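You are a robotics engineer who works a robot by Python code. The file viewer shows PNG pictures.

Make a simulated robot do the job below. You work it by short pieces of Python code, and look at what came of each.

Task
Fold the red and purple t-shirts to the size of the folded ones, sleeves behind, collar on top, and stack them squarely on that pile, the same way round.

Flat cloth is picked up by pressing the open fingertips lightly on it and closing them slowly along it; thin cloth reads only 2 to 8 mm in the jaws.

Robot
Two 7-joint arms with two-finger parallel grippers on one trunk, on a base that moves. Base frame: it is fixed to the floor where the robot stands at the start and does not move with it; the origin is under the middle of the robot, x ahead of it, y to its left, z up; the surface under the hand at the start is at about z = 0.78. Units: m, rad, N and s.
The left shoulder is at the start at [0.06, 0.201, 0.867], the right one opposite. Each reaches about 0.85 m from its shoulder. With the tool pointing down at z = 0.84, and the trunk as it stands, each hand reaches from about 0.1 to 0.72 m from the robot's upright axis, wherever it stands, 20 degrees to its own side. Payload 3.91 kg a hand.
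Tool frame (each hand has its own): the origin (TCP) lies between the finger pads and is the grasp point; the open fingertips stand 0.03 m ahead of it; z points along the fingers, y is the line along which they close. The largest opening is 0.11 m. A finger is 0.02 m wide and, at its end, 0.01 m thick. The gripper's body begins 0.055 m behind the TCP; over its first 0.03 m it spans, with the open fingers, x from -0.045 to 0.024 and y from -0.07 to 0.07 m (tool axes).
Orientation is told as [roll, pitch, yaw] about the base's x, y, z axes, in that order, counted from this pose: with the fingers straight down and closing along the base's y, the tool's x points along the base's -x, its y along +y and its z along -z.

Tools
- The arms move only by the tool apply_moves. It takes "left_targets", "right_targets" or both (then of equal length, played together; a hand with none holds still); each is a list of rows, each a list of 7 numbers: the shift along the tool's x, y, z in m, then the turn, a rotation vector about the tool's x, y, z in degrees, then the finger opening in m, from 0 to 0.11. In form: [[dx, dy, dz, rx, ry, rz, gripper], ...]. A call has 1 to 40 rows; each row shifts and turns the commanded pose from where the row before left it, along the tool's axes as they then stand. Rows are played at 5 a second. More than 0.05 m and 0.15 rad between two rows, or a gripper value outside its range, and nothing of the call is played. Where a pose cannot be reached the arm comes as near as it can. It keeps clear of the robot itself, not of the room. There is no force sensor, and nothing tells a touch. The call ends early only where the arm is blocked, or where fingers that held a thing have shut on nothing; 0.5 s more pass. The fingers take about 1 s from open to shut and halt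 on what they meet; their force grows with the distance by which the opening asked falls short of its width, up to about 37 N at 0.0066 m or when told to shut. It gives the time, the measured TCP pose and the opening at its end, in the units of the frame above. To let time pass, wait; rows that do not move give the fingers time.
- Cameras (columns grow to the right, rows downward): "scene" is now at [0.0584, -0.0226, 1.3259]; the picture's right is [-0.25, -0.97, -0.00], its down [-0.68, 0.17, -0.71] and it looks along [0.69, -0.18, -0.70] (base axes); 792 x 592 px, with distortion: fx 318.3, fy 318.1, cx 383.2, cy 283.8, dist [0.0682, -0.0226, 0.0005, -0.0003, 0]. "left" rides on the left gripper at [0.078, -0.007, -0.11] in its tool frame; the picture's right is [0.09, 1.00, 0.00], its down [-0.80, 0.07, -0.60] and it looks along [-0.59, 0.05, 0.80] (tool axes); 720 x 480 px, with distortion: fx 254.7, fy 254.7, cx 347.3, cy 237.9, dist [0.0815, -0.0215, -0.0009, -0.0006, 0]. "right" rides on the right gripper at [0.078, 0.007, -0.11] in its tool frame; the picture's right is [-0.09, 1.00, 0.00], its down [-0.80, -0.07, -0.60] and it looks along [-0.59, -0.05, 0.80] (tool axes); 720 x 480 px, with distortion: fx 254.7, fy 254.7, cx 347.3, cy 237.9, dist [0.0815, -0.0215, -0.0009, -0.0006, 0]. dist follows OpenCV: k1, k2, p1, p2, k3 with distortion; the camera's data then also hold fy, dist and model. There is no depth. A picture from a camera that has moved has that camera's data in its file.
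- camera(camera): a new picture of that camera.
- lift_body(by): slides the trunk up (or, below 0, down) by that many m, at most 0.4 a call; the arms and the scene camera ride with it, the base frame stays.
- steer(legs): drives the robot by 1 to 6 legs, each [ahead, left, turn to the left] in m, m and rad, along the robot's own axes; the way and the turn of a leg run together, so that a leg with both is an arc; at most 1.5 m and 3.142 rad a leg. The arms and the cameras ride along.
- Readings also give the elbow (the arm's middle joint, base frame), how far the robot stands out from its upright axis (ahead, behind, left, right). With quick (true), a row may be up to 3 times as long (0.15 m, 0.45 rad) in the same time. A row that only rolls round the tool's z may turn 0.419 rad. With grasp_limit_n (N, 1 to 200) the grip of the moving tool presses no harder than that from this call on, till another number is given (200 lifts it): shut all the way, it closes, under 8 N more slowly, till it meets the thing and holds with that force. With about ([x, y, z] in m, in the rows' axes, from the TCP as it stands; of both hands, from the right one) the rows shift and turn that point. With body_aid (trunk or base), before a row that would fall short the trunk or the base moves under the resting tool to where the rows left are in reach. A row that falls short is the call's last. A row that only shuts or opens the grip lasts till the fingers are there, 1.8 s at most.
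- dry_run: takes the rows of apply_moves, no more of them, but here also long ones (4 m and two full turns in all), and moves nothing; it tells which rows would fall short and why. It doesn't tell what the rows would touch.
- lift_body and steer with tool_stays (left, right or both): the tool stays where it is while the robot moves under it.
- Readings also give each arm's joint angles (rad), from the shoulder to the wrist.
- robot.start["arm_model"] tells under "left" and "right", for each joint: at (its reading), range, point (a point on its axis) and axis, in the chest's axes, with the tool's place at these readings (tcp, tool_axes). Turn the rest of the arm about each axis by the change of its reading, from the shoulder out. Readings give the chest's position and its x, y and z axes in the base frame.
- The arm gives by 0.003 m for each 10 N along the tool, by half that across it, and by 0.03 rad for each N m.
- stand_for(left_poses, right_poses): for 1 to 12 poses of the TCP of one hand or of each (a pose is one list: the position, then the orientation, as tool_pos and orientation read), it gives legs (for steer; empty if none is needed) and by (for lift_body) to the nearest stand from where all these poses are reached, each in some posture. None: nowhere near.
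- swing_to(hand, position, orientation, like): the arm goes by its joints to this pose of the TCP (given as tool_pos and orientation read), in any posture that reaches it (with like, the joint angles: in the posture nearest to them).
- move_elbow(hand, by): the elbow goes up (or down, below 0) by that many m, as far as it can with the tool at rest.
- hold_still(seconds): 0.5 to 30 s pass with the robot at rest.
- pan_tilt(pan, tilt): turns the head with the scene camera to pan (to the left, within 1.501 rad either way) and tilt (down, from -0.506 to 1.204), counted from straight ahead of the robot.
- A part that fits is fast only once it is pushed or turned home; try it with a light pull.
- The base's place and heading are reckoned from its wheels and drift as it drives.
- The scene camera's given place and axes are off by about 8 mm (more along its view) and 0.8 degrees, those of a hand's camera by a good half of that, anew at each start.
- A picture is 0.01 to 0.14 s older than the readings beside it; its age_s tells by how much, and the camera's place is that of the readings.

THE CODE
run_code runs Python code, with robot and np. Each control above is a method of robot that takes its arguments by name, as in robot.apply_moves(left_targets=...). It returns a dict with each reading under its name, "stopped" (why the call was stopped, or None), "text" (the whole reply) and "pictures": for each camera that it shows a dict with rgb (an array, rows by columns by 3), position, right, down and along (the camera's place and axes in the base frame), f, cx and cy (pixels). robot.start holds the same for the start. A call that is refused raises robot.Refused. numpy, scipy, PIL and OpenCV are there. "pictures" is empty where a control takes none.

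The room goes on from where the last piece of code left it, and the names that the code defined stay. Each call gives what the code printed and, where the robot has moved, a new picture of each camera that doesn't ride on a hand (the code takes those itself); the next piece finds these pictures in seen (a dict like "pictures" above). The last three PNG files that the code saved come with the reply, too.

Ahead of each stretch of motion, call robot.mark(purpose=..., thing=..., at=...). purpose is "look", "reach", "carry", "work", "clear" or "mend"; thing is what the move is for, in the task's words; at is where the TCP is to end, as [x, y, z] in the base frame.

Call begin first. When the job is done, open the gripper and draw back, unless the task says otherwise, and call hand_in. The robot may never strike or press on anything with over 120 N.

Request:
begin()

```text
The code runs in /workdir/runs/start0.
time_s: 0.0
left_tool_pos: [0.4438, 0.0372, 1.0895]
left_orientation: [0.0, 0.002, -0.002]
left_finger_gap: 0.1098
left_joint angles: [-0.686, 0.562, -0.04, 0.813, -0.278, 1.967, 0.565]
left_elbow: [0.2, 0.192, 1.175]
right_tool_pos: [0.3549, -0.2696, 1.0924]
right_orientation: [0.002, 0.002, 0.0]
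right_finger_gap: 0.1098
right_joint angles: [-1.587, 0.267, -1.695, 1.257, -0.086, 1.878, -0.136]
right_elbow: [0.059, -0.229, 1.204]
trunk travel left (down, up): [-0.311, 0.279]
robot x, y, heading: [0.0037, 0.0004, -0.0]
stands out: [0.5, 0.29, 0.3, 0.34]
chest position: [0.0012, -0.0004, 0.8668]
chest axes: [[1.0, 0.0, -0.0014], [0.0, 1.0, 0.0004], [0.0014, -0.0004, 1.0]]
head pan, tilt: [-0.25, 0.775]
at 0 s; pictures: scene
```

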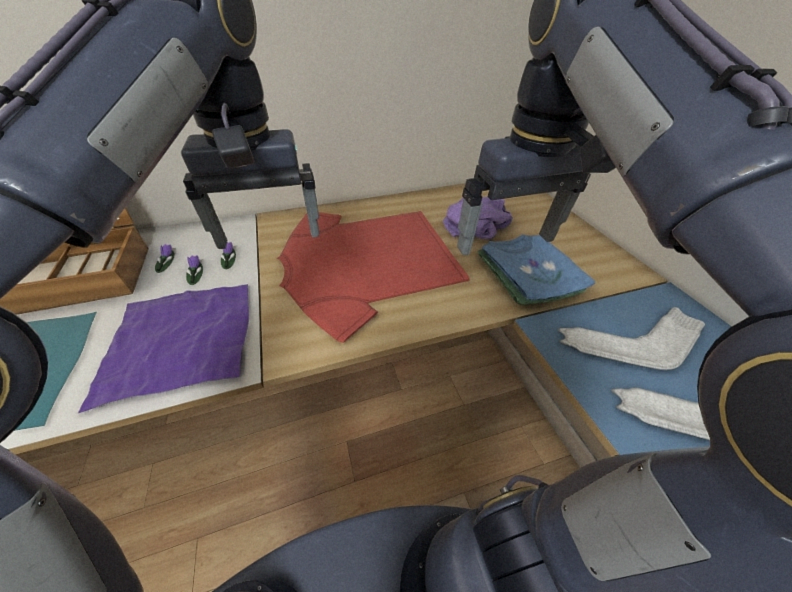

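```python
from PIL import Image
import cv2, json
print(robot.start.keys())
print({k:v for k,v in robot.start.items() if k not in ('pictures',)})
P={}
for c in ['scene','left','right']:
    r=robot.camera(camera=c)
    p=r['pictures'][c]; P[c]=p
    print(c,{k:v for k,v in p.items() if k!='rgb'})
    im=Image.fromarray(p['rgb'])
    if c=='scene':
        im=im.crop((230,150,680,400)).resize((1800,1000),Image.LANCZOS)
    else: im=im.resize((1440,960),Image.LANCZOS)
    im.save(f'{c}.png')
```

```text
dict_keys(['stopped', 'text', 'time_s', 'left_tool_pos', 'left_orientation', 'left_finger_gap', 'left_joint angles', 'left_elbow', 'right_tool_pos', 'right_orientation', 'right_finger_gap', 'right_joint angles', 'right_elbow', 'trunk travel left (down, up)', 'robot x, y, heading', 'stands out', 'chest position', 'chest axes', 'head pan, tilt', 'pictures', 'arm_model'])
{'stopped': None, 'text': 'time_s: 0.0\nleft_tool_pos: [0.4438, 0.0372, 1.0895]\nleft_orientation: [0.0, 0.002, -0.002]\nleft_finger_gap: 0.1098\nleft_joint angles: [-0.686, 0.562, -0.04, 0.813, -0.278, 1.967, 0.565]\nleft_elbow: [0.2, 0.192, 1.175]\nright_tool_pos: [0.3549, -0.2696, 1.0924]\nright_orientation: [0.002, 0.002, 0.0]\nright_finger_gap: 0.1098\nright_joint angles: [-1.587, 0.267, -1.695, 1.257, -0.086, 1.878, -0.136]\nright_elbow: [0.059, -0.229, 1.204]\ntrunk travel left (down, up): [-0.311, 0.279]\nrobot x, y, heading: [0.0037, 0.0004, -0.0]\nstands out: [0.5, 0.29, 0.3, 0.34]\nchest position: [0.0012, -0.0004, 0.8668]\nchest axes: [[1.0, 0.0, -0.0014], [0.0, 1.0, 0.0004], [0.0014, -0.0004, 1.0]]\nhead pan, tilt: [-0.25, 0.775]', 'time_s': 0.0, 'left_tool_pos': [0.4438, 0.0372, 1.0895], 'left_orientation': [0.0, 0.002, -0.002], 'left_finger_gap': 0.1098, 'left_joint angles': [-0.686, 0.562, -0.04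, 0.813, -0.278, 1.967, 0.565], 'left_elbow': [0.2, 0.192, 1.175], 'right_tool_pos': [0.3549, -0.2696, 1.0924], 'right_orientation': [0.002, 0.002, 0.0], 'right_finger_gap': 0.1098, 'right_joint angles': [-1.587, 0.267, -1.695, 1.257, -0.086, 1.878, -0.136], 'right_elbow': [0.059, -0.229, 1.204], 'trunk travel left (down, up)': [-0.311, 0.279], 'robot x, y, heading': [0.0037, 0.0004, -0.0], 'stands out': [0.5, 0.29, 0.3, 0.34], 'chest position': [0.0012, -0.0004, 0.8668], 'chest axes': [[1.0, 0.0, -0.0014], [0.0, 1.0, 0.0004], [0.0014, -0.0004, 1.0]], 'head pan, tilt': [-0.25, 0.775], 'arm_model': {'left': {'at': [-0.68557, 0.56235, -0.04067, 0.8142, -0.27733, 1.96734, 0.56496], 'range': [[-2.25147, 2.25147], [-1.46608, 2.05949], [-2.56563, 2.56563], [0.03491, 2.6529], [-2.86234, 2.86234], [-2.00713, 2.00713], [-3.00197, 3.00197]], 'point': [[0.059, 0.1465, -0.1509], [0.0588, 0.2018, 0.0002], [0.1005, 0.1991, 0.0926], [0.1978, 0.1928, 0.3082], [0.2754, 0.1433, 0.3469], [0.4403, 0.0382, 0.4292], [0.4405, 0.0382, 0.3592]], 'axis': [[-0.0013, 0.3433, 0.9392], [0.6335, 0.727, -0.2648], [-0.4114, 0.0267, -0.9111], [0.6063, 0.7543, -0.2517], [-0.7773, 0.4953, -0.388], [0.5372, 0.8435, 0.0006], [-0.0019, 0.0005, 1.0]], 'slides': [False, False, False, False, False, False, False], 'tcp': [0.4407, 0.0381, 0.2242], 'tool_axes': [[-1.0, 0.0022, -0.0019], [0.0022, 1.0, -0.0005], [0.0019, -0.0005, -1.0]]}, 'right': {'at': [-1.58616, 0.26773, -1.69402, 1.25734, -0.0857, 1.87797, -0.13544], 'range': [[-2.25147, 2.25147], [-1.46608, 2.05949], [-2.56563, 2.56563], [0.03491, 2.6529], [-2.86234, 2.86234], [-2.00713, 2.00713], [-3.00197, 3.00197]], 'point': [[0.059, -0.1459, -0.1508], [0.0588, -0.201, 0.0004], [0.0582, -0.2093, 0.1015], [0.0569, -0.2287, 0.3373], [0.1511, -0.2415, 0.3676], [0.3514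, -0.2686, 0.4321], [0.3516, -0.2686, 0.3621]], 'axis': [[0.0013, 0.3425, -0.9395], [-0.9999, -0.0145, -0.0067], [-0.0055, -0.0818, 0.9967], [0.1081, 0.9908, 0.0819], [0.944, -0.1281, 0.3041], [0.1344, 0.9909, 0.0003], [0.0019, 0.0001, -1.0]], 'slides': [False, False, False, False, False, False, False], 'tcp': [0.3518, -0.2686, 0.2271], 'tool_axes': [[-1.0, -0.0007, -0.0019], [-0.0007, 1.0, 0.0001], [0.0019, 0.0001, -1.0]]}}}
scene {'position': array([ 0.0584, -0.0226,  1.3259]), 'right': array([-2.469e-01, -9.690e-01, -1.000e-04]), 'down': array([-0.6788,  0.173 , -0.7137]), 'along': array([ 0.6916, -0.1761, -0.7004]), 'f': 318.3, 'cx': 383.2, 'cy': 283.8, 'fy': 318.1, 'dist': array([ 0.0682, -0.0226,  0.0005, -0.0003,  0.    ]), 'model': 'radial', 'age_s': 0.118}
left {'position': array([0.367 , 0.0301, 1.1996]), 'right': array([-8.600e-02,  9.963e-01,  6.000e-04]), 'down': array([0.8025, 0.0688, 0.5927]), 'along': array([ 0.5905,  0.0514, -0.8054]), 'f': 254.7, 'cx': 347.3, 'cy': 237.9, 'fy': 254.7, 'dist': array([ 0.0815, -0.0215, -0.0009, -0.0006,  0.    ]), 'model': 'radial', 'age_s': 0.117}
right {'position': array([ 0.2782, -0.2637,  1.2028]), 'right': array([8.710e-02, 9.962e-01, 9.000e-04]), 'down': array([ 0.8024, -0.0706,  0.5927]), 'along': array([ 0.5905, -0.0509, -0.8055]), 'f': 254.7, 'cx': 347.3, 'cy': 237.9, 'fy': 254.7, 'dist': array([ 0.0815, -0.0215, -0.0009, -0.0006,  0.    ]), 'model': 'radial', 'age_s': 0.127}
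at 0 s; pictures: scene.png, left.png, right.png
```

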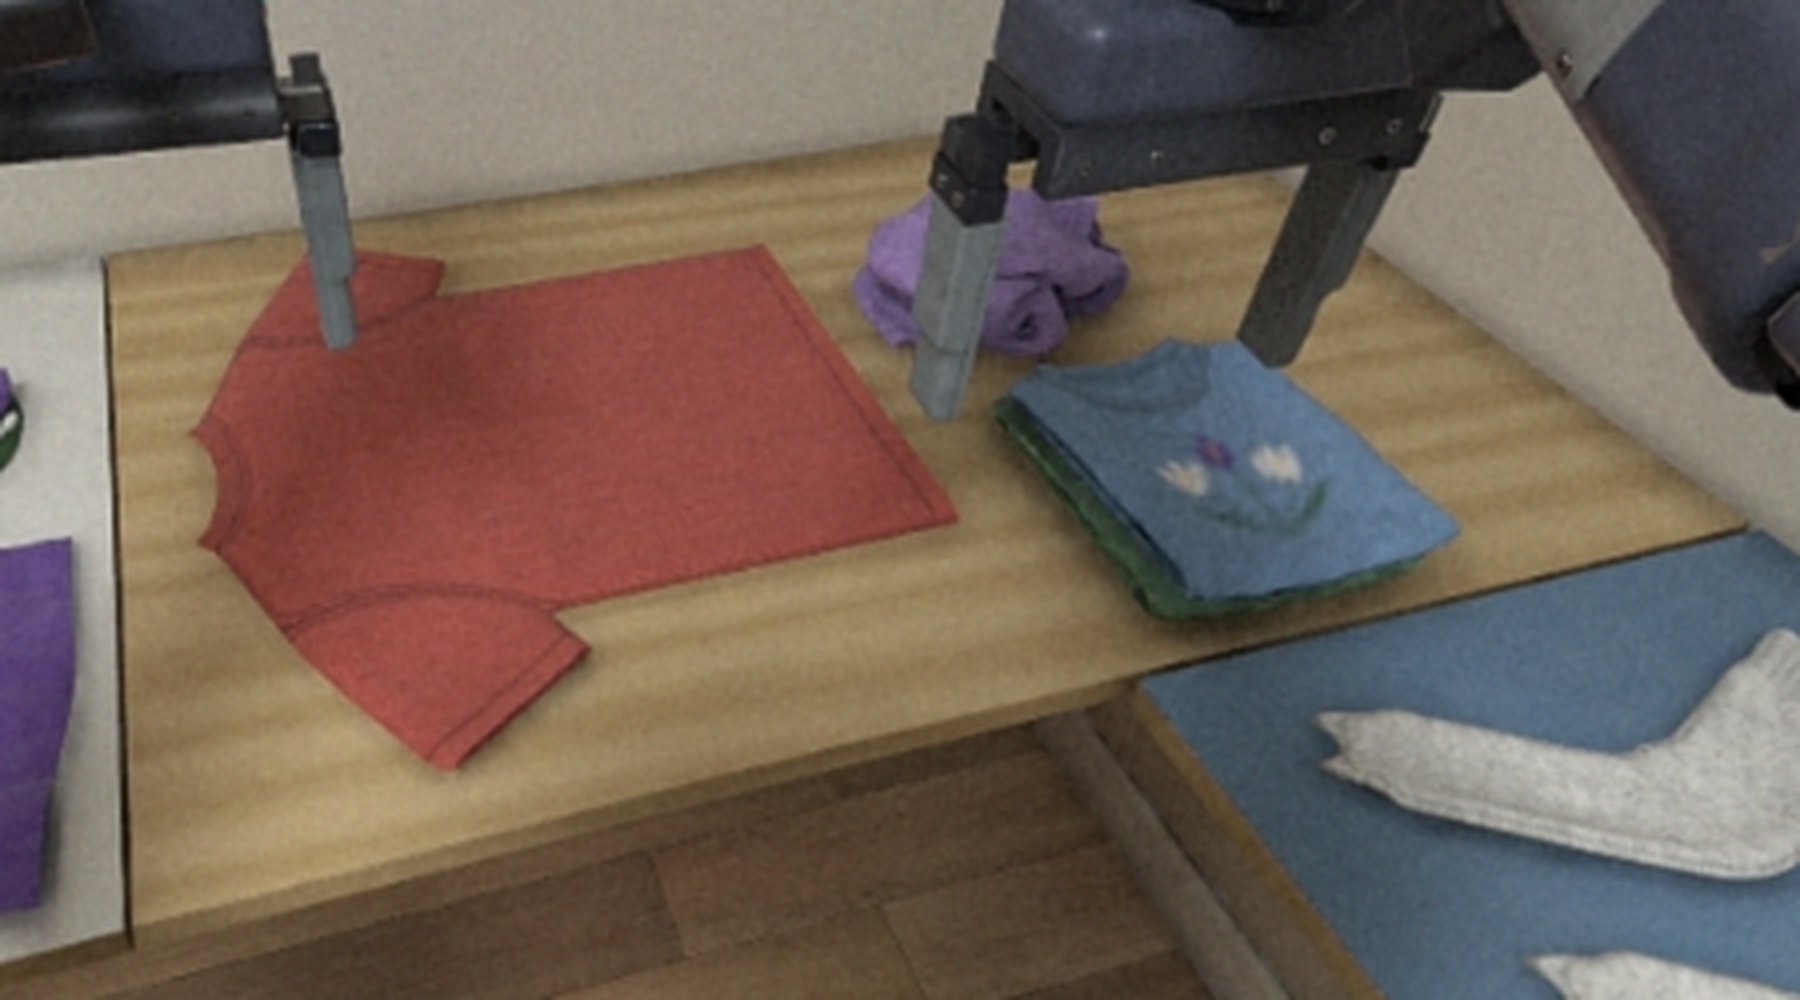

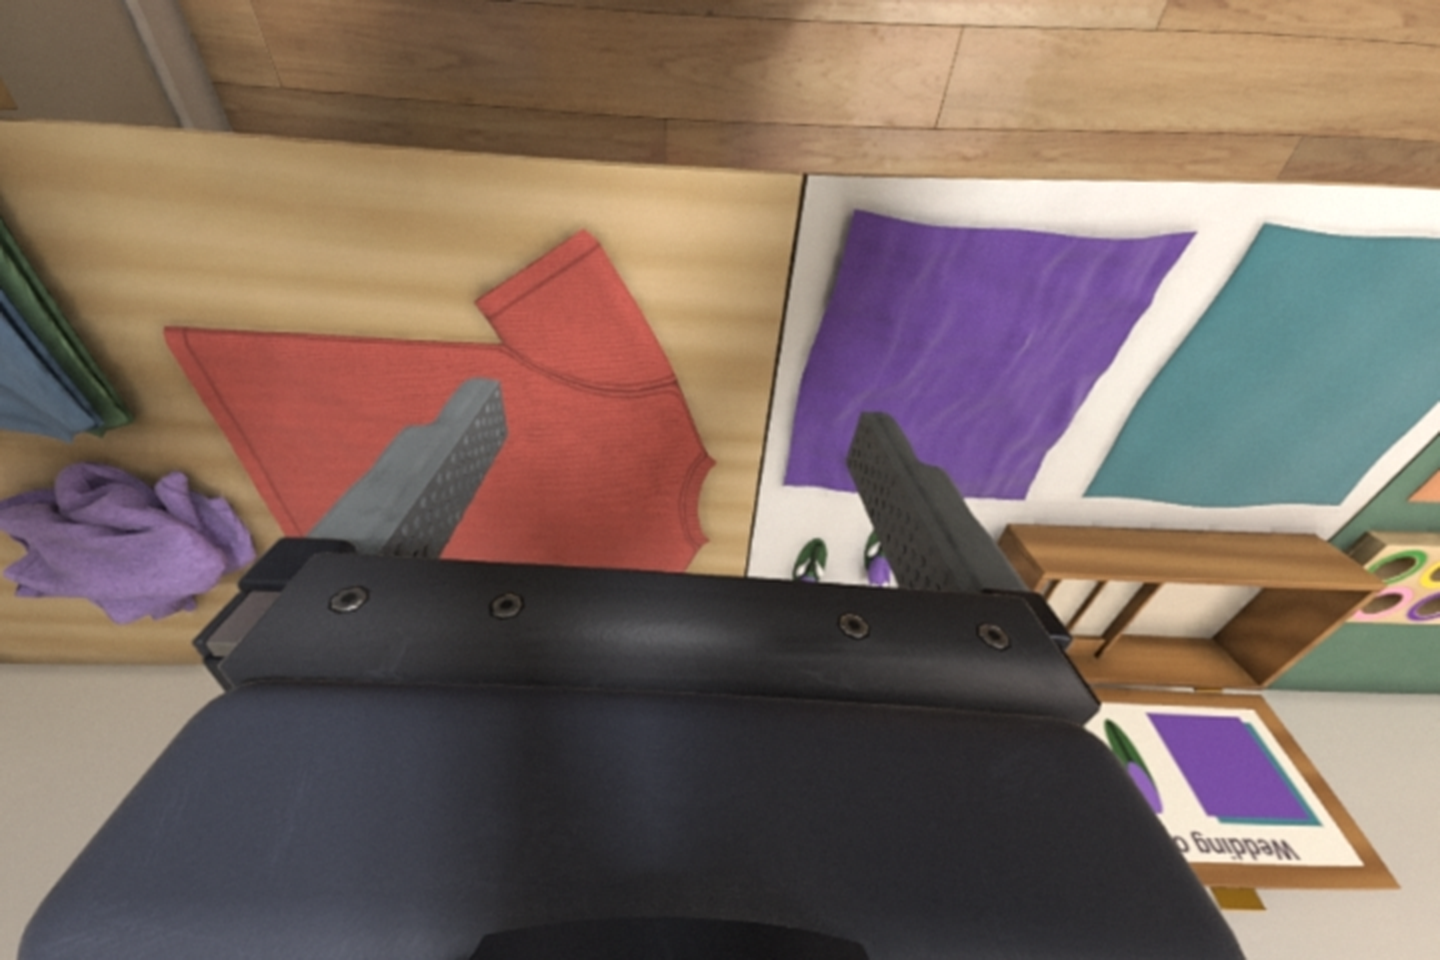

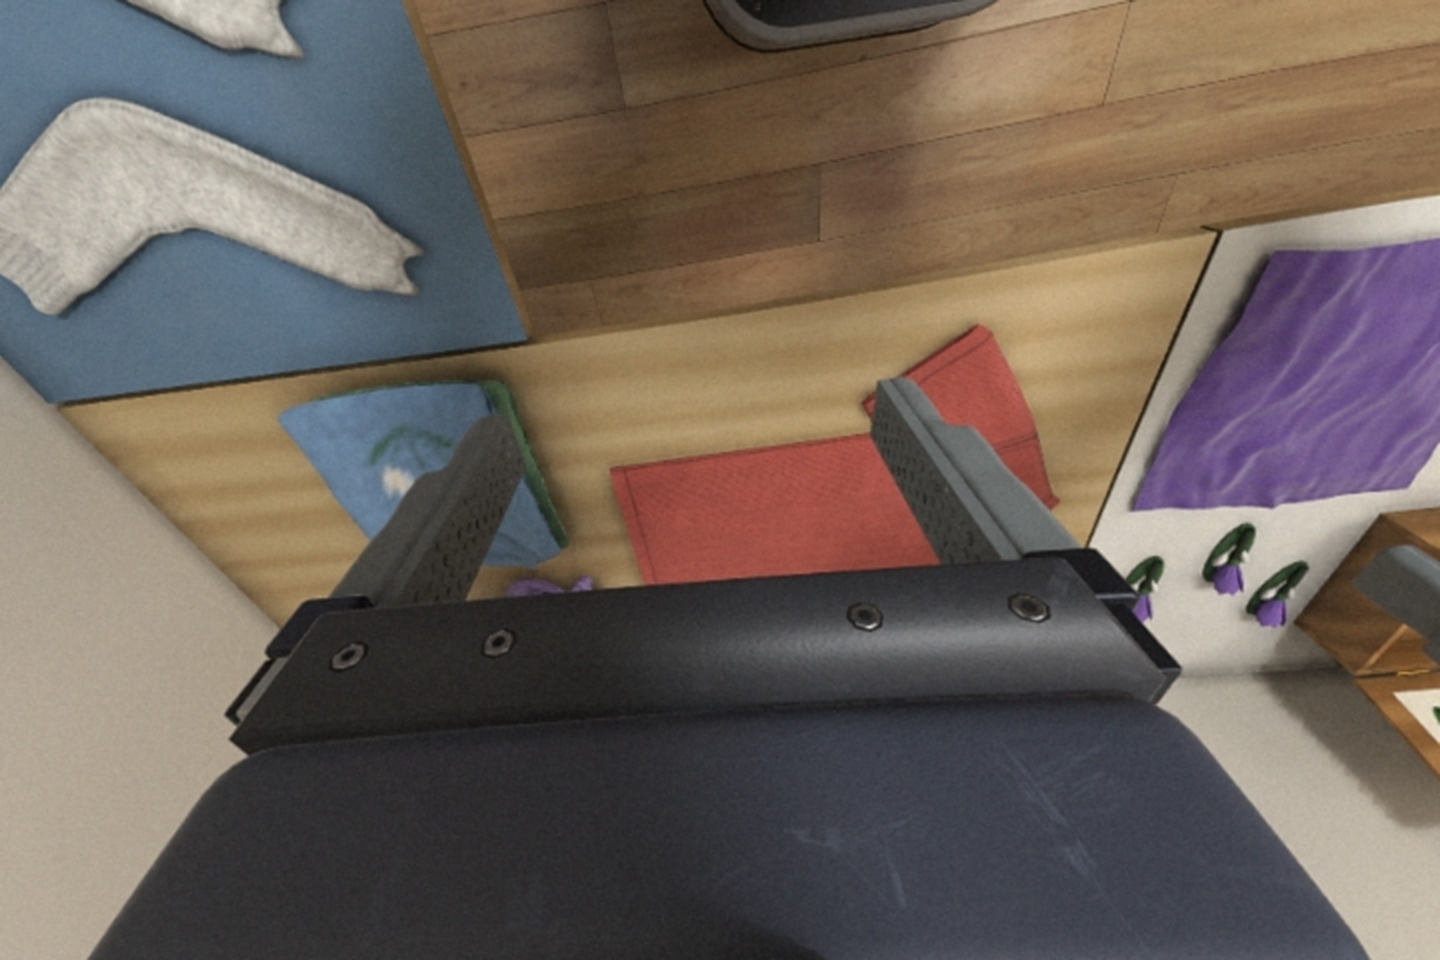

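```python
from scipy.spatial.transform import Rotation as Rot
from PIL import ImageDraw
def KD(p): return np.array([[p['f'],0,p['cx']],[0,p.get('fy',p['f']),p['cy']],[0,0,1.]]), np.array(p['dist'],float)
def ray(p,u,v):
    K,D=KD(p)
    x,y=cv2.undistortPointsIter(np.array([[[u,v]]],float),K,D,None,None,(cv2.TERM_CRITERIA_COUNT|cv2.TERM_CRITERIA_EPS,100,1e-9))[0,0]
    d=x*np.array(p['right'])+y*np.array(p['down'])+np.array(p['along'])
    return np.array(p['position']),d/np.linalg.norm(d)
def onz(p,u,v,z=0.78):
    o,d=ray(p,u,v); return o+d*(z-o[2])/d[2]
def proj(p,X):
    X=np.atleast_2d(X)-np.array(p['position'])
    c=np.stack([X@np.array(p['right']),X@np.array(p['down']),X@np.array(p['along'])],-1)
    x=c[:,0]/c[:,2]; y=c[:,1]/c[:,2]; r2=x*x+y*y
    k1,k2,p1,p2,k3=p['dist']
    s=1+k1*r2+k2*r2*r2+k3*r2**3
    xd=x*s+2*p1*x*y+p2*(r2+2*x*x); yd=y*s+p1*(r2+2*y*y)+2*p2*x*y
    uv=np.stack([p['f']*xd+p['cx'],p.get('fy',p['f'])*yd+p['cy']],-1)
    uv[(c[:,2]<=0.01)|(r2>3.3)]=-1000
    return uv
def tri(obs):
    A=np.zeros((3,3));b=np.zeros(3);rs=[]
    for p,u,v in obs:
        o,d=ray(p,u,v);M=np.eye(3)-np.outer(d,d);A+=M;b+=M@o;rs.append((o,M))
    X=np.linalg.solve(A,b)
    return X,[round(float(np.linalg.norm(M@(X-o))),4) for o,M in rs]
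def top(p,z=0.78,xr=(0.35,1.05),yr=(-0.85,0.2),s=1500,name=None,grid=0.05,pts=()):
    H=int((xr[1]-xr[0])*s);W=int((yr[1]-yr[0])*s)
    xs=xr[1]-(np.arange(H)+.5)/s; ys=yr[1]-(np.arange(W)+.5)/s
    X,Y=np.meshgrid(xs,ys,indexing='ij')
    uv=proj(p,np.stack([X.ravel(),Y.ravel(),np.full(X.size,z)],-1)).astype(np.float32).reshape(H,W,2)
    im=cv2.remap(p['rgb'],uv[...,0],uv[...,1],cv2.INTER_CUBIC)
    im=Image.fromarray(im)
    if grid:
        d=ImageDraw.Draw(im,'RGBA')
        for x in np.arange(np.ceil(xr[0]/grid)*grid,xr[1],grid):
            r=(xr[1]-x)*s; d.line([(0,r),(W,r)],fill=(255,255,255,60)); d.text((2,r),f'{x:.2f}',fill=(255,255,0,255),font_size=16)
        for y in np.arange(np.ceil(yr[0]/grid)*grid,yr[1],grid):
            c=(yr[1]-y)*s; d.line([(c,0),(c,H)],fill=(255,255,255,60)); d.text((c+2,2),f'{y:.2f}',fill=(255,255,0,255),font_size=16)
        for q in pts:
            r=(xr[1]-q[0])*s;c=(yr[1]-q[1])*s; d.ellipse([c-4,r-4,c+4,r+4],outline=(0,255,255,255),width=2)
    if name: im.save(name)
    return im
S=lambda u,v:(P['scene'],230+(u+.5)/4-.5,150+(v+.5)/4-.5)
L=lambda u,v:(P['left'],(u+.5)/2-.5,(v+.5)/2-.5)
R=lambda u,v:(P['right'],(u+.5)/2-.5,(v+.5)/2-.5)
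np.set_printoptions(precision=4,suppress=True)
for n,o in dict(hem=[S(957,520),L(164,327),R(611,468)],sl1=[S(450,770),L(585,229),R(981,324)],sl2=[S(591,649),L(475,302),R(863,404)],col=[S(199,543),L(715,462),R(1060,500)],tab=[S(130,935),L(805,174),R(1217,231)]).items():
    print(n,tri(o),'LR',tri(o[1:])[0],[onz(*q)[:2] for q in o])
print('pile',tri([S(1461,531),R(279,416)]),tri([S(1190,594),R(480,381)]),tri([S(1012,392),R(560,550),L(100,428)]))
for c in P: top(P[c],name=f'top_{c}.png')
```

```text
hem (array([ 0.5625, -0.372 ,  0.7835]), [0.0056, 0.0027, 0.0045]) LR [ 0.5615 -0.3714  0.7893] [array([ 0.5595, -0.3686]), array([ 0.5637, -0.3788]), array([ 0.5702, -0.3746])]
sl1 (array([ 0.4542, -0.0401,  0.7787]), [0.0045, 0.0041, 0.0006]) LR [ 0.4532 -0.0431  0.783 ] [array([ 0.4522, -0.0357]), array([ 0.4548, -0.044 ]), array([ 0.4534, -0.0414])]
sl2 (array([ 0.5156, -0.129 ,  0.782 ]), [0.005, 0.0038, 0.0021]) LR [ 0.5144 -0.1309  0.7879] [array([ 0.5134, -0.125 ]), array([ 0.5169, -0.1339]), array([ 0.5191, -0.1284])]
col (array([0.6498, 0.0794, 0.7844]), [0.0046, 0.0051, 0.0015]) LR [0.6456 0.0745 0.7902] [array([0.6543, 0.0849]), array([0.6552, 0.0752]), array([0.6518, 0.0823])]
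tab (array([0.4066, 0.1182, 0.7677]), [0.0047, 0.0051, 0.0017]) LR [0.4056 0.1129 0.7728] [array([0.3994, 0.1199]), array([0.4071, 0.1109]), array([0.4013, 0.1072])]
pile (array([ 0.5062, -0.6981,  0.7416]), [0.0001, 0.0001]) (array([ 0.4663, -0.47  ,  0.7825]), [0.0017, 0.0017]) (array([ 0.6434, -0.4394,  0.8106]), [0.0066, 0.0049, 0.0024])
at 0 s; pictures: top_scene.png, top_left.png, top_right.png
```

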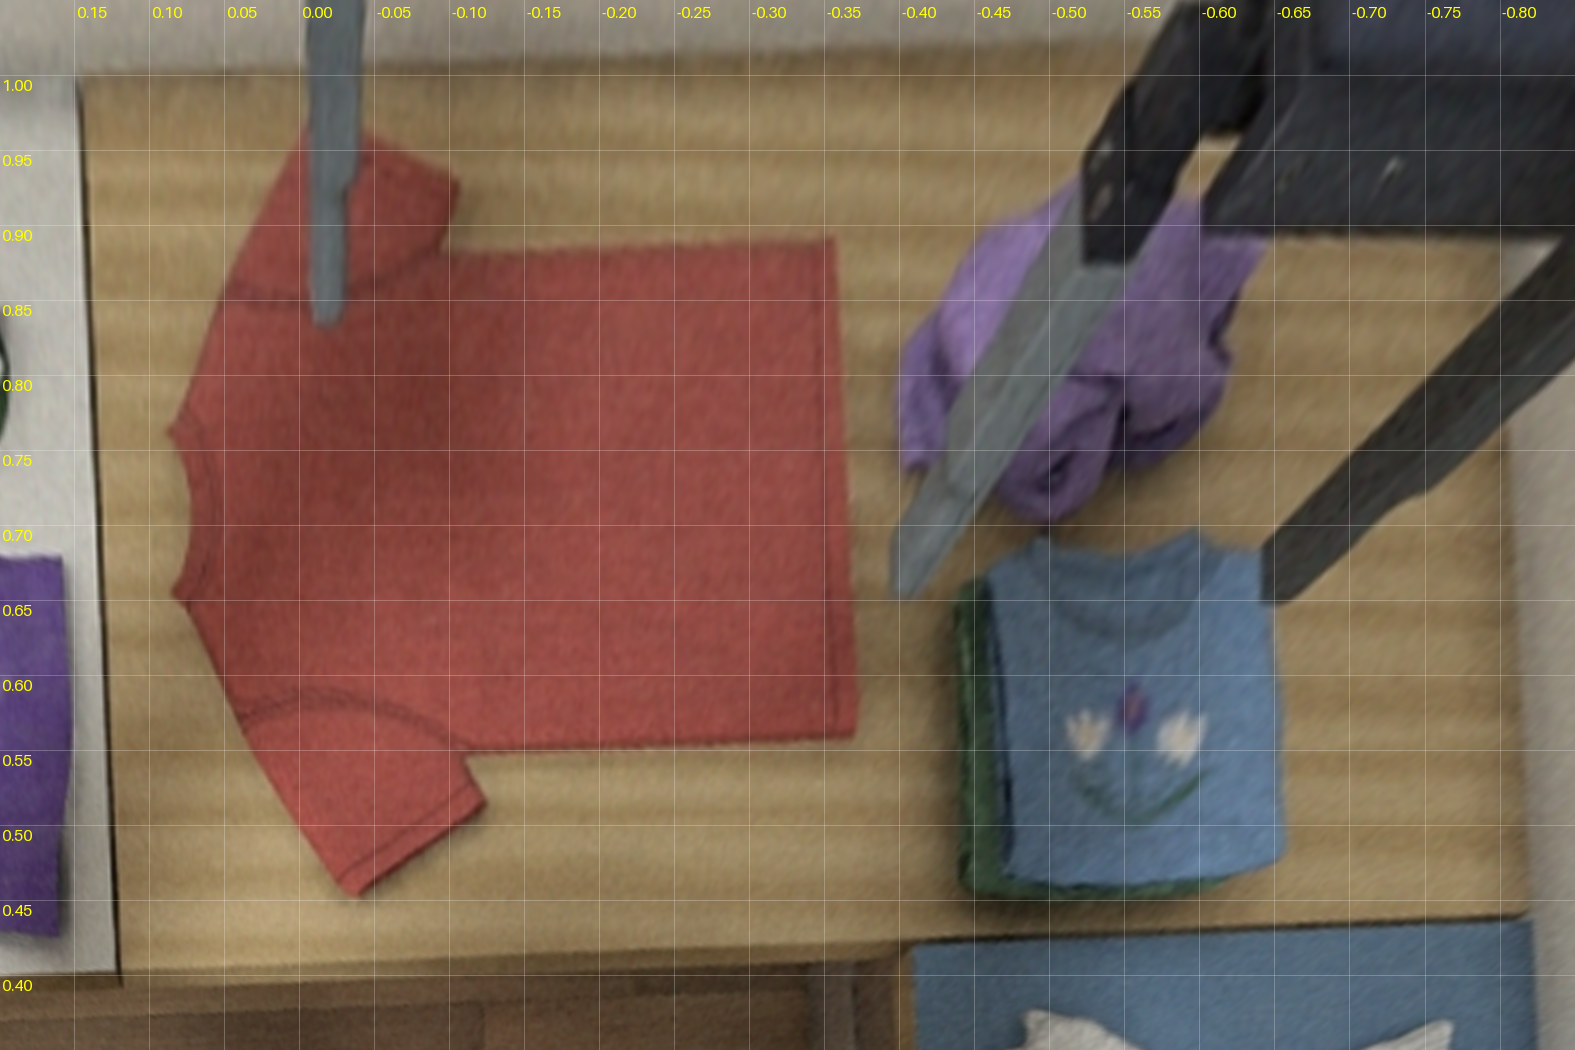

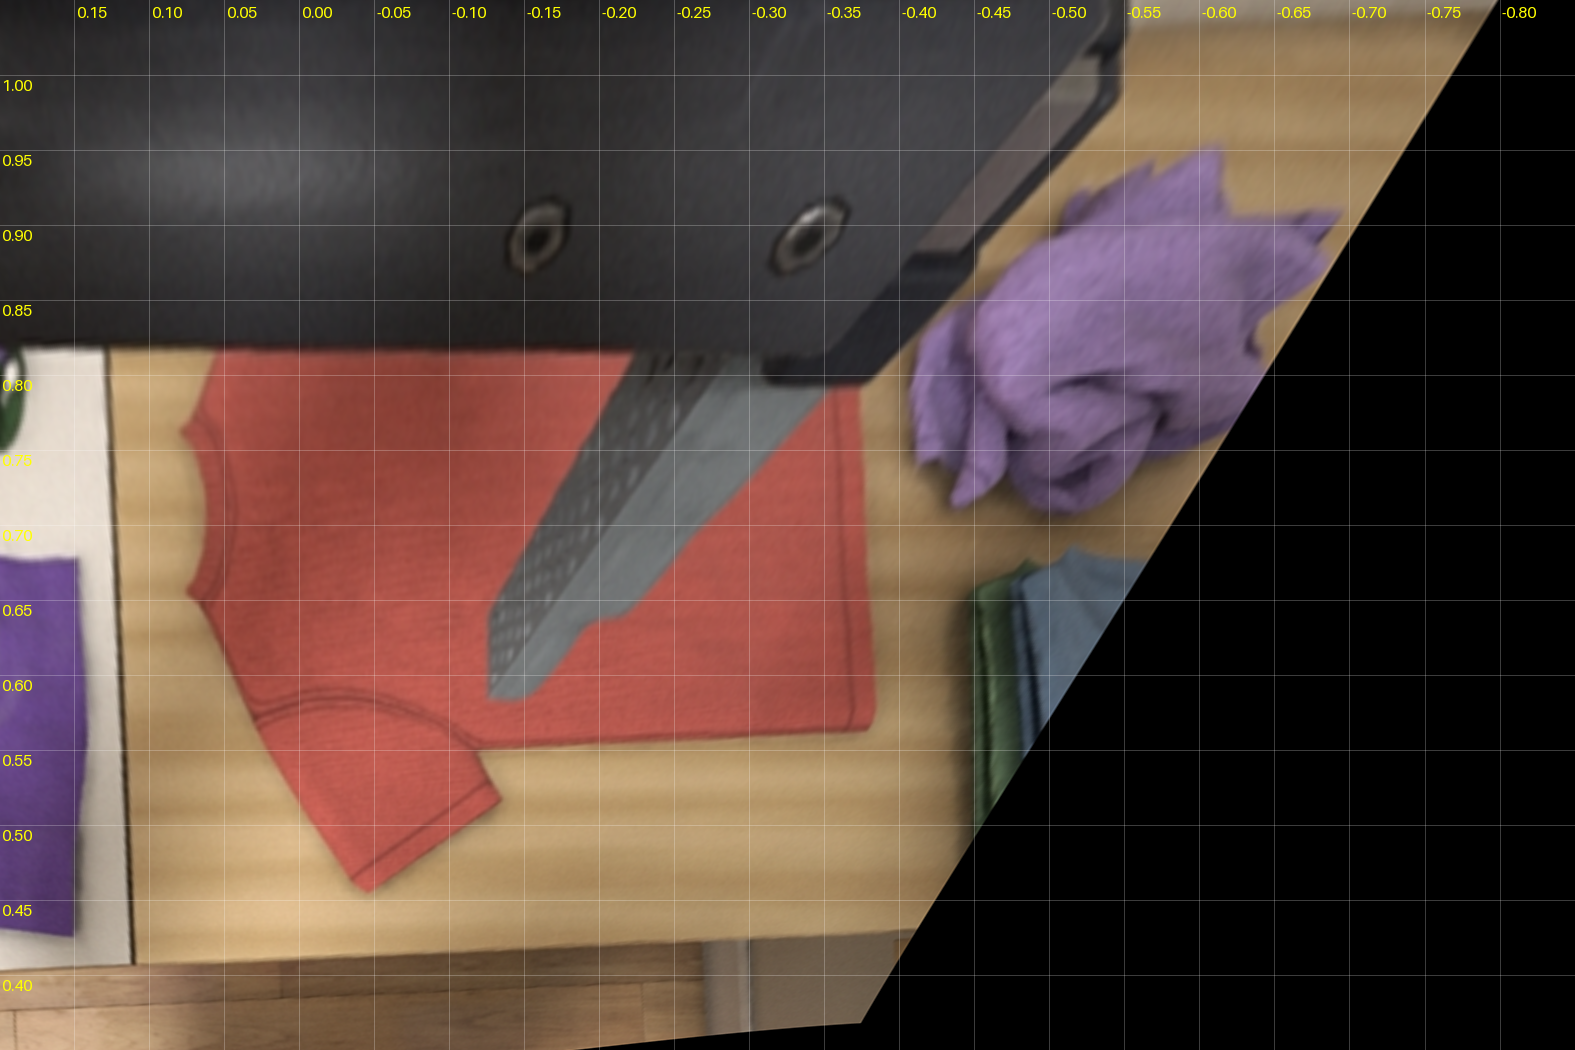

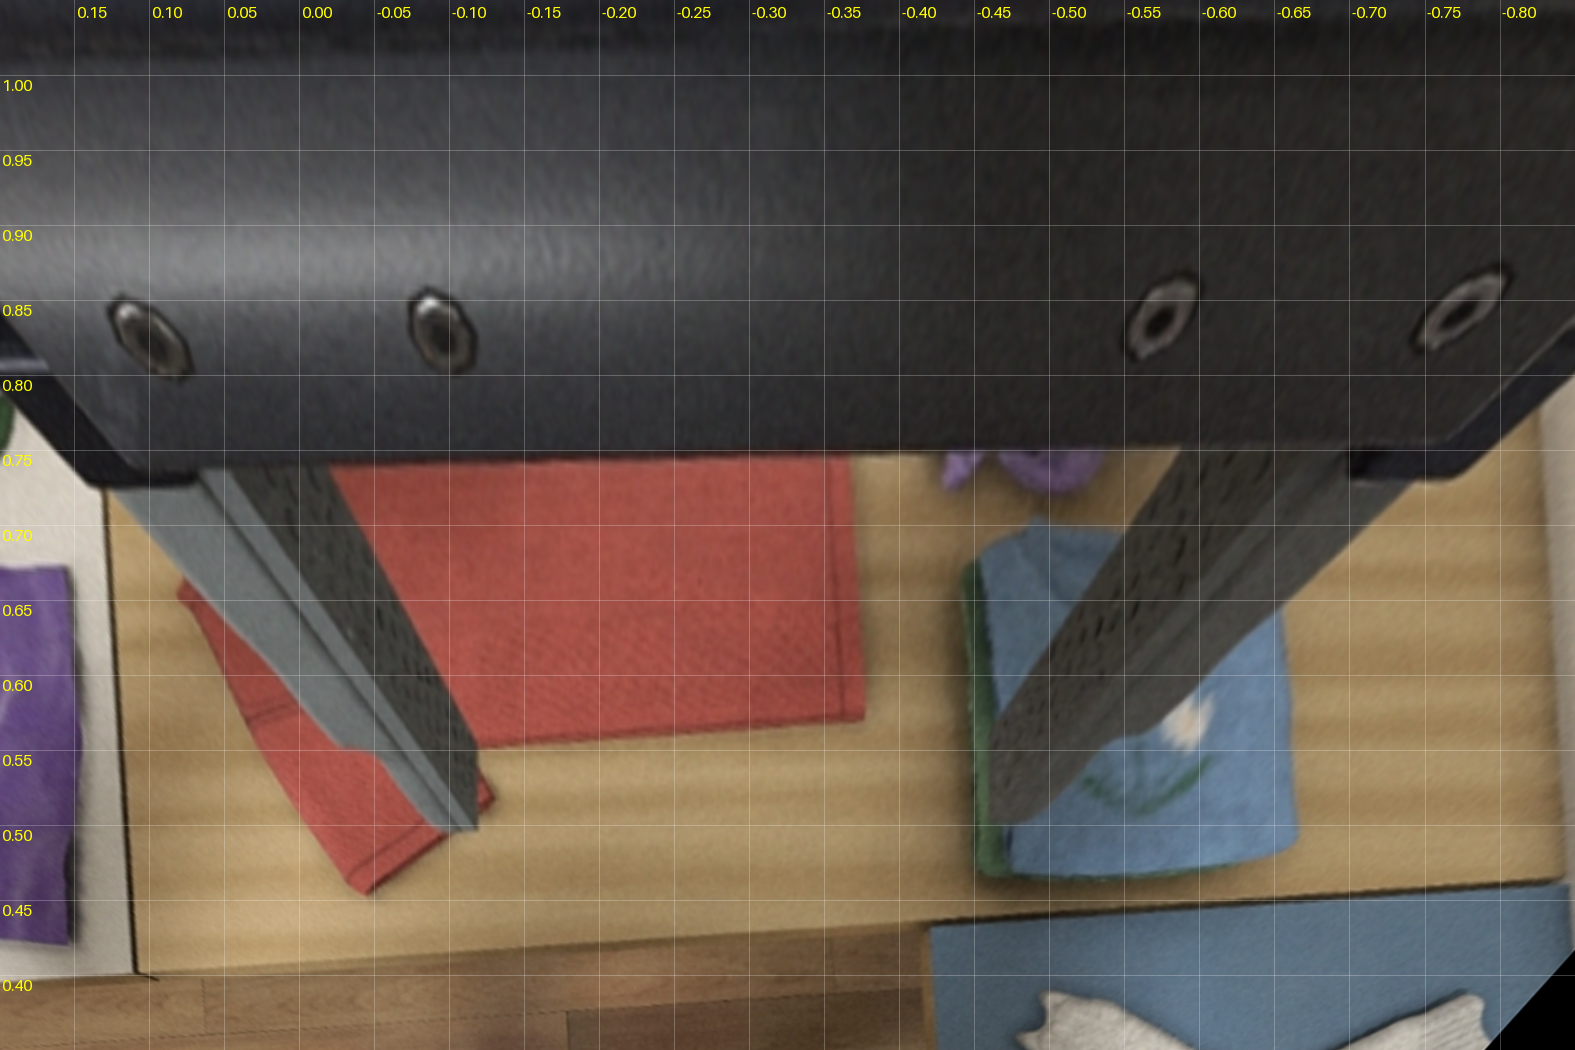

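```python
import time
from scipy.optimize import least_squares
AM=robot.start['arm_model']
R0=np.diag([-1.,1,-1])
def RM(o): return Rot.from_euler('xyz',o).as_matrix()@R0
def ORI(Rm): return Rot.from_matrix(Rm@R0).as_euler('xyz')
def fk(h,q):
    m=AM[h];Rc=np.eye(3);t=np.zeros(3);pts=[]
    for i in range(7):
        a=np.array(m['axis'][i]);a=a/np.linalg.norm(a);p=np.array(m['point'][i])
        pts.append(Rc@p+t)
        Ri=Rot.from_rotvec(a*(q[i]-m['at'][i])).as_matrix()
        t=Rc@(p-Ri@p)+t;Rc=Rc@Ri
    return Rc@np.array(m['tcp'])+t,Rc@np.array(m['tool_axes']).T,np.array(pts)
def ik(h,pos,Rm,chest,head=0,q0=None):
    Rb=Rot.from_euler('z',head).as_matrix();p=Rb.T@(np.array(pos)-chest);Rt=Rb.T@Rm
    rg=np.array(AM[h]['range']);q0=np.array(AM[h]['at'] if q0 is None else q0)
    def f(q):
        a,b,_=fk(h,q);return np.r_[(a-p)*10,Rot.from_matrix(b@Rt.T).as_rotvec()*2,0.003*(q-q0)]
    s=least_squares(f,np.clip(q0,rg[:,0]+.04,rg[:,1]-.04),bounds=(rg[:,0]+.03,rg[:,1]-.03))
    return s.x,np.linalg.norm(s.fun[:3])/10,np.linalg.norm(s.fun[3:6])/2,(Rb@fk(h,s.x)[2].T).T+chest
pts=fk('left',AM['left']['at'])[2]
print(np.linalg.norm(pts[3]-pts[1]),np.linalg.norm(pts[5]-pts[3]))
for uv in [(216,591),(300,530),(380,508),(430,505),(480,510)]:
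    print(uv,[onz(P['scene'],*uv,z)[:2] for z in (0.85,0.7,0.55,0.3)])
for uv in [(705,0),(750,50),(850,42),(990,5)]:
    print(uv,[onz(*R(*uv),z)[:2] for z in (0.3,0.2,0.1)])
ch=np.array([0.17,-0.10,1.067])
for h,pos,t in [('left',(0.92,-0.06,0.81),25),('left',(0.92,-0.06,0.81),35),('right',(0.875,-0.335,0.81),15),('right',(0.875,-0.335,0.81),25),('left',(0.49,-0.06,0.81),0),('left',(0.49,-0.06,0.81),30),('right',(0.57,-0.345,0.81),30),('left',(0.77,-0.06,0.82),0),('left',(0.66,-0.46,0.85),0)]:
    q,e,er,pp=ik(h,pos,RM([0,-np.radians(t),0]),ch);print(h,pos,t,q.round(2),round(e,4),round(er,3),pp[3])
Image.fromarray(P['scene']['rgb']).crop((150,300,792,592)).resize((1605,730),Image.LANCZOS).save('a.png')
```

```text
0.33803254281207895 0.31200706722765115
(216, 591) [array([0.1252, 0.1415]), array([0.1463, 0.1933]), array([0.1673, 0.245 ]), array([0.2024, 0.3313])]
(300, 530) [array([0.1534, 0.0537]), array([0.1833, 0.0778]), array([0.2133, 0.1018]), array([0.2632, 0.1419])]
(380, 508) [array([ 0.1499, -0.0419]), array([ 0.1787, -0.0479]), array([ 0.2075, -0.054 ]), array([ 0.2556, -0.0641])]
(430, 505) [array([ 0.1377, -0.1022]), array([ 0.1628, -0.1273]), array([ 0.1878, -0.1524]), array([ 0.2295, -0.1942])]
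(480, 510) [array([ 0.1187, -0.1594]), array([ 0.1377, -0.2025]), array([ 0.1567, -0.2456]), array([ 0.1884, -0.3175])]
(705, 0) [array([ 0.1967, -0.2429]), array([ 0.1877, -0.2406]), array([ 0.1787, -0.2383])]
(750, 50) [array([ 0.2482, -0.187 ]), array([ 0.2449, -0.1785]), array([ 0.2416, -0.17  ])]
(850, 42) [array([ 0.2534, -0.0564]), array([ 0.2506, -0.0334]), array([ 0.2479, -0.0104])]
(990, 5) [array([0.2374, 0.1149]), array([0.2328, 0.1568]), array([0.2283, 0.1987])]
left (0.92, -0.06, 0.81) 25 [-0.24  1.53 -0.12  0.5  -0.42  0.8   0.42] 0.0 0.0 [0.557  0.032  1.1077]
left (0.92, -0.06, 0.81) 35 [-0.3   1.45 -0.25  0.77 -0.52  0.47  0.63] 0.0 0.0 [0.5494 0.0234 1.1403]
right (0.875, -0.335, 0.81) 15 [-0.22  1.4  -0.9   0.81  0.71  0.86 -0.35] 0.0 0.0 [ 0.5542 -0.2536  1.1459]
right (0.875, -0.335, 0.81) 25 [-0.24  1.31 -0.78  1.03  0.74  0.55 -0.49] 0.0 0.0 [ 0.5459 -0.2583  1.1765]
left (0.49, -0.06, 0.81) 0 [-0.72  0.94 -0.28  2.14 -0.28  0.27  0.81] 0.0 0.0 [ 0.4335 -0.0004  1.316 ]
left (0.49, -0.06, 0.81) 30 [-0.    1.25  0.62  2.39 -2.2   1.33  2.43] 0.0 0.0 [0.5497 0.1369 1.1673]
right (0.57, -0.345, 0.81) 30 [-0.32  0.89 -0.67  2.34 -0.37 -0.58  0.29] 0.0 0.0 [ 0.4782 -0.2972  1.2956]
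left (0.77, -0.06, 0.82) 0 [-0.28  1.25 -0.06  1.03 -0.34  0.98  0.46] 0.0 0.0 [0.5371 0.0553 1.1977]
left (0.66, -0.46, 0.85) 0 [-0.88  1.84  0.03  0.06 -0.25  1.37  0.92] 0.0288 0.146 [ 0.4367 -0.1647  1.0703]
at 0 s; pictures: a.png
```

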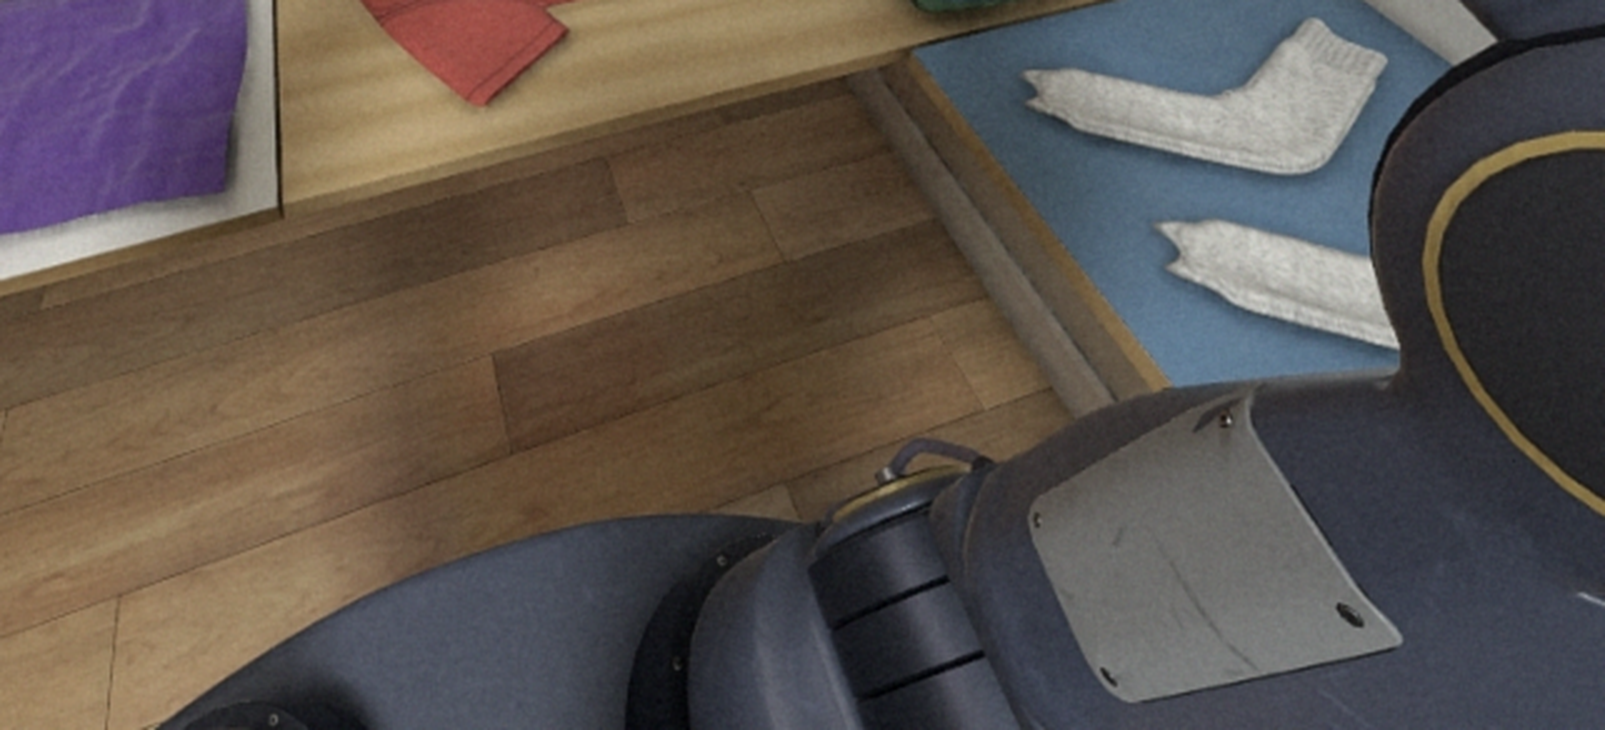

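```python
ST={}
def upd(r,show=True):
    ST.update({k:v for k,v in r.items() if k not in('pictures','text')})
    if show:
        print('t',r.get('time_s'),'stopped:',r.get('stopped'))
        for h in('left','right'):
            print(' ',h,r[h+'_tool_pos'],np.degrees(r[h+'_orientation']).round(1),'gap',r[h+'_finger_gap'],'q',np.round(r[h+'_joint angles'],2),'elb',r[h+'_elbow'])
        print('  base',r['robot x, y, heading'],'chest',r['chest position'])
    return r
robot.mark(purpose='reach',thing='red t-shirt',at=[0.61,-0.06,1.09])
t0=time.time()
r=upd(robot.lift_body(by=0.18,tool_stays='both'))
r=upd(robot.steer(legs=[[0.16,-0.10,0.0]]))
print(r['text'],time.time()-t0)
def snap(cs=('scene','left','right')):
    for c in cs: P[c]=robot.camera(camera=c)['pictures'][c]
P0=dict(P)
snap()
for c in P: top(P[c],name=f'top_{c}.png')
```

```text
t 3.4 stopped: None
  left [0.444, 0.037, 1.0883] [ 0.1  0.1 -0.1] gap 0.1098 q [-0.6   0.5  -0.06  1.46 -0.27  1.37  0.62] elb [0.195, 0.216, 1.356]
  right [0.3553, -0.2699, 1.0918] [0.1 0.1 0. ] gap 0.1098 q [-1.64  0.22 -1.76  1.85 -0.13  1.3  -0.09] elb [0.054, -0.244, 1.382]
  base [0.0037, 0.0004, -0.0] chest [0.0015, -0.0005, 1.0464]
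t 5.3 stopped: None
  left [0.607, -0.0644, 1.0892] [ 0.1  0.2 -0.2] gap 0.1098 q [-0.6   0.5  -0.06  1.46 -0.27  1.37  0.62] elb [0.357, 0.115, 1.356]
  right [0.5178, -0.3707, 1.0922] [0.1 0.1 0. ] gap 0.1098 q [-1.65  0.22 -1.76  1.85 -0.13  1.3  -0.09] elb [0.217, -0.345, 1.382]
  base [0.1643, -0.098, -0.004] chest [0.1644, -0.1012, 1.0464]
time_s: 5.3
left_tool_pos: [0.607, -0.0644, 1.0892]
left_orientation: [0.002, 0.004, -0.003]
left_finger_gap: 0.1098
left_joint angles: [-0.602, 0.503, -0.063, 1.459, -0.272, 1.374, 0.623]
left_elbow: [0.357, 0.115, 1.356]
right_tool_pos: [0.5178, -0.3707, 1.0922]
right_orientation: [0.002, 0.002, 0.0]
right_finger_gap: 0.1098
right_joint angles: [-1.646, 0.225, -1.763, 1.847, -0.131, 1.3, -0.086]
right_elbow: [0.217, -0.345, 1.382]
trunk travel left (down, up): [-0.491, 0.099]
robot x, y, heading: [0.1643, -0.098, -0.004]
stands out: [0.5, 0.29, 0.3, 0.34]
chest position: [0.1644, -0.1012, 1.0464]
chest axes: [[1.0, -0.0015, -0.0017], [0.0015, 1.0, 0.0006], [0.0017, -0.0006, 1.0]]
head pan, tilt: [-0.25, 0.775] 4.027021646499634
at 5 s; pictures: scene, top_scene.png, top_left.png, top_right.png
```

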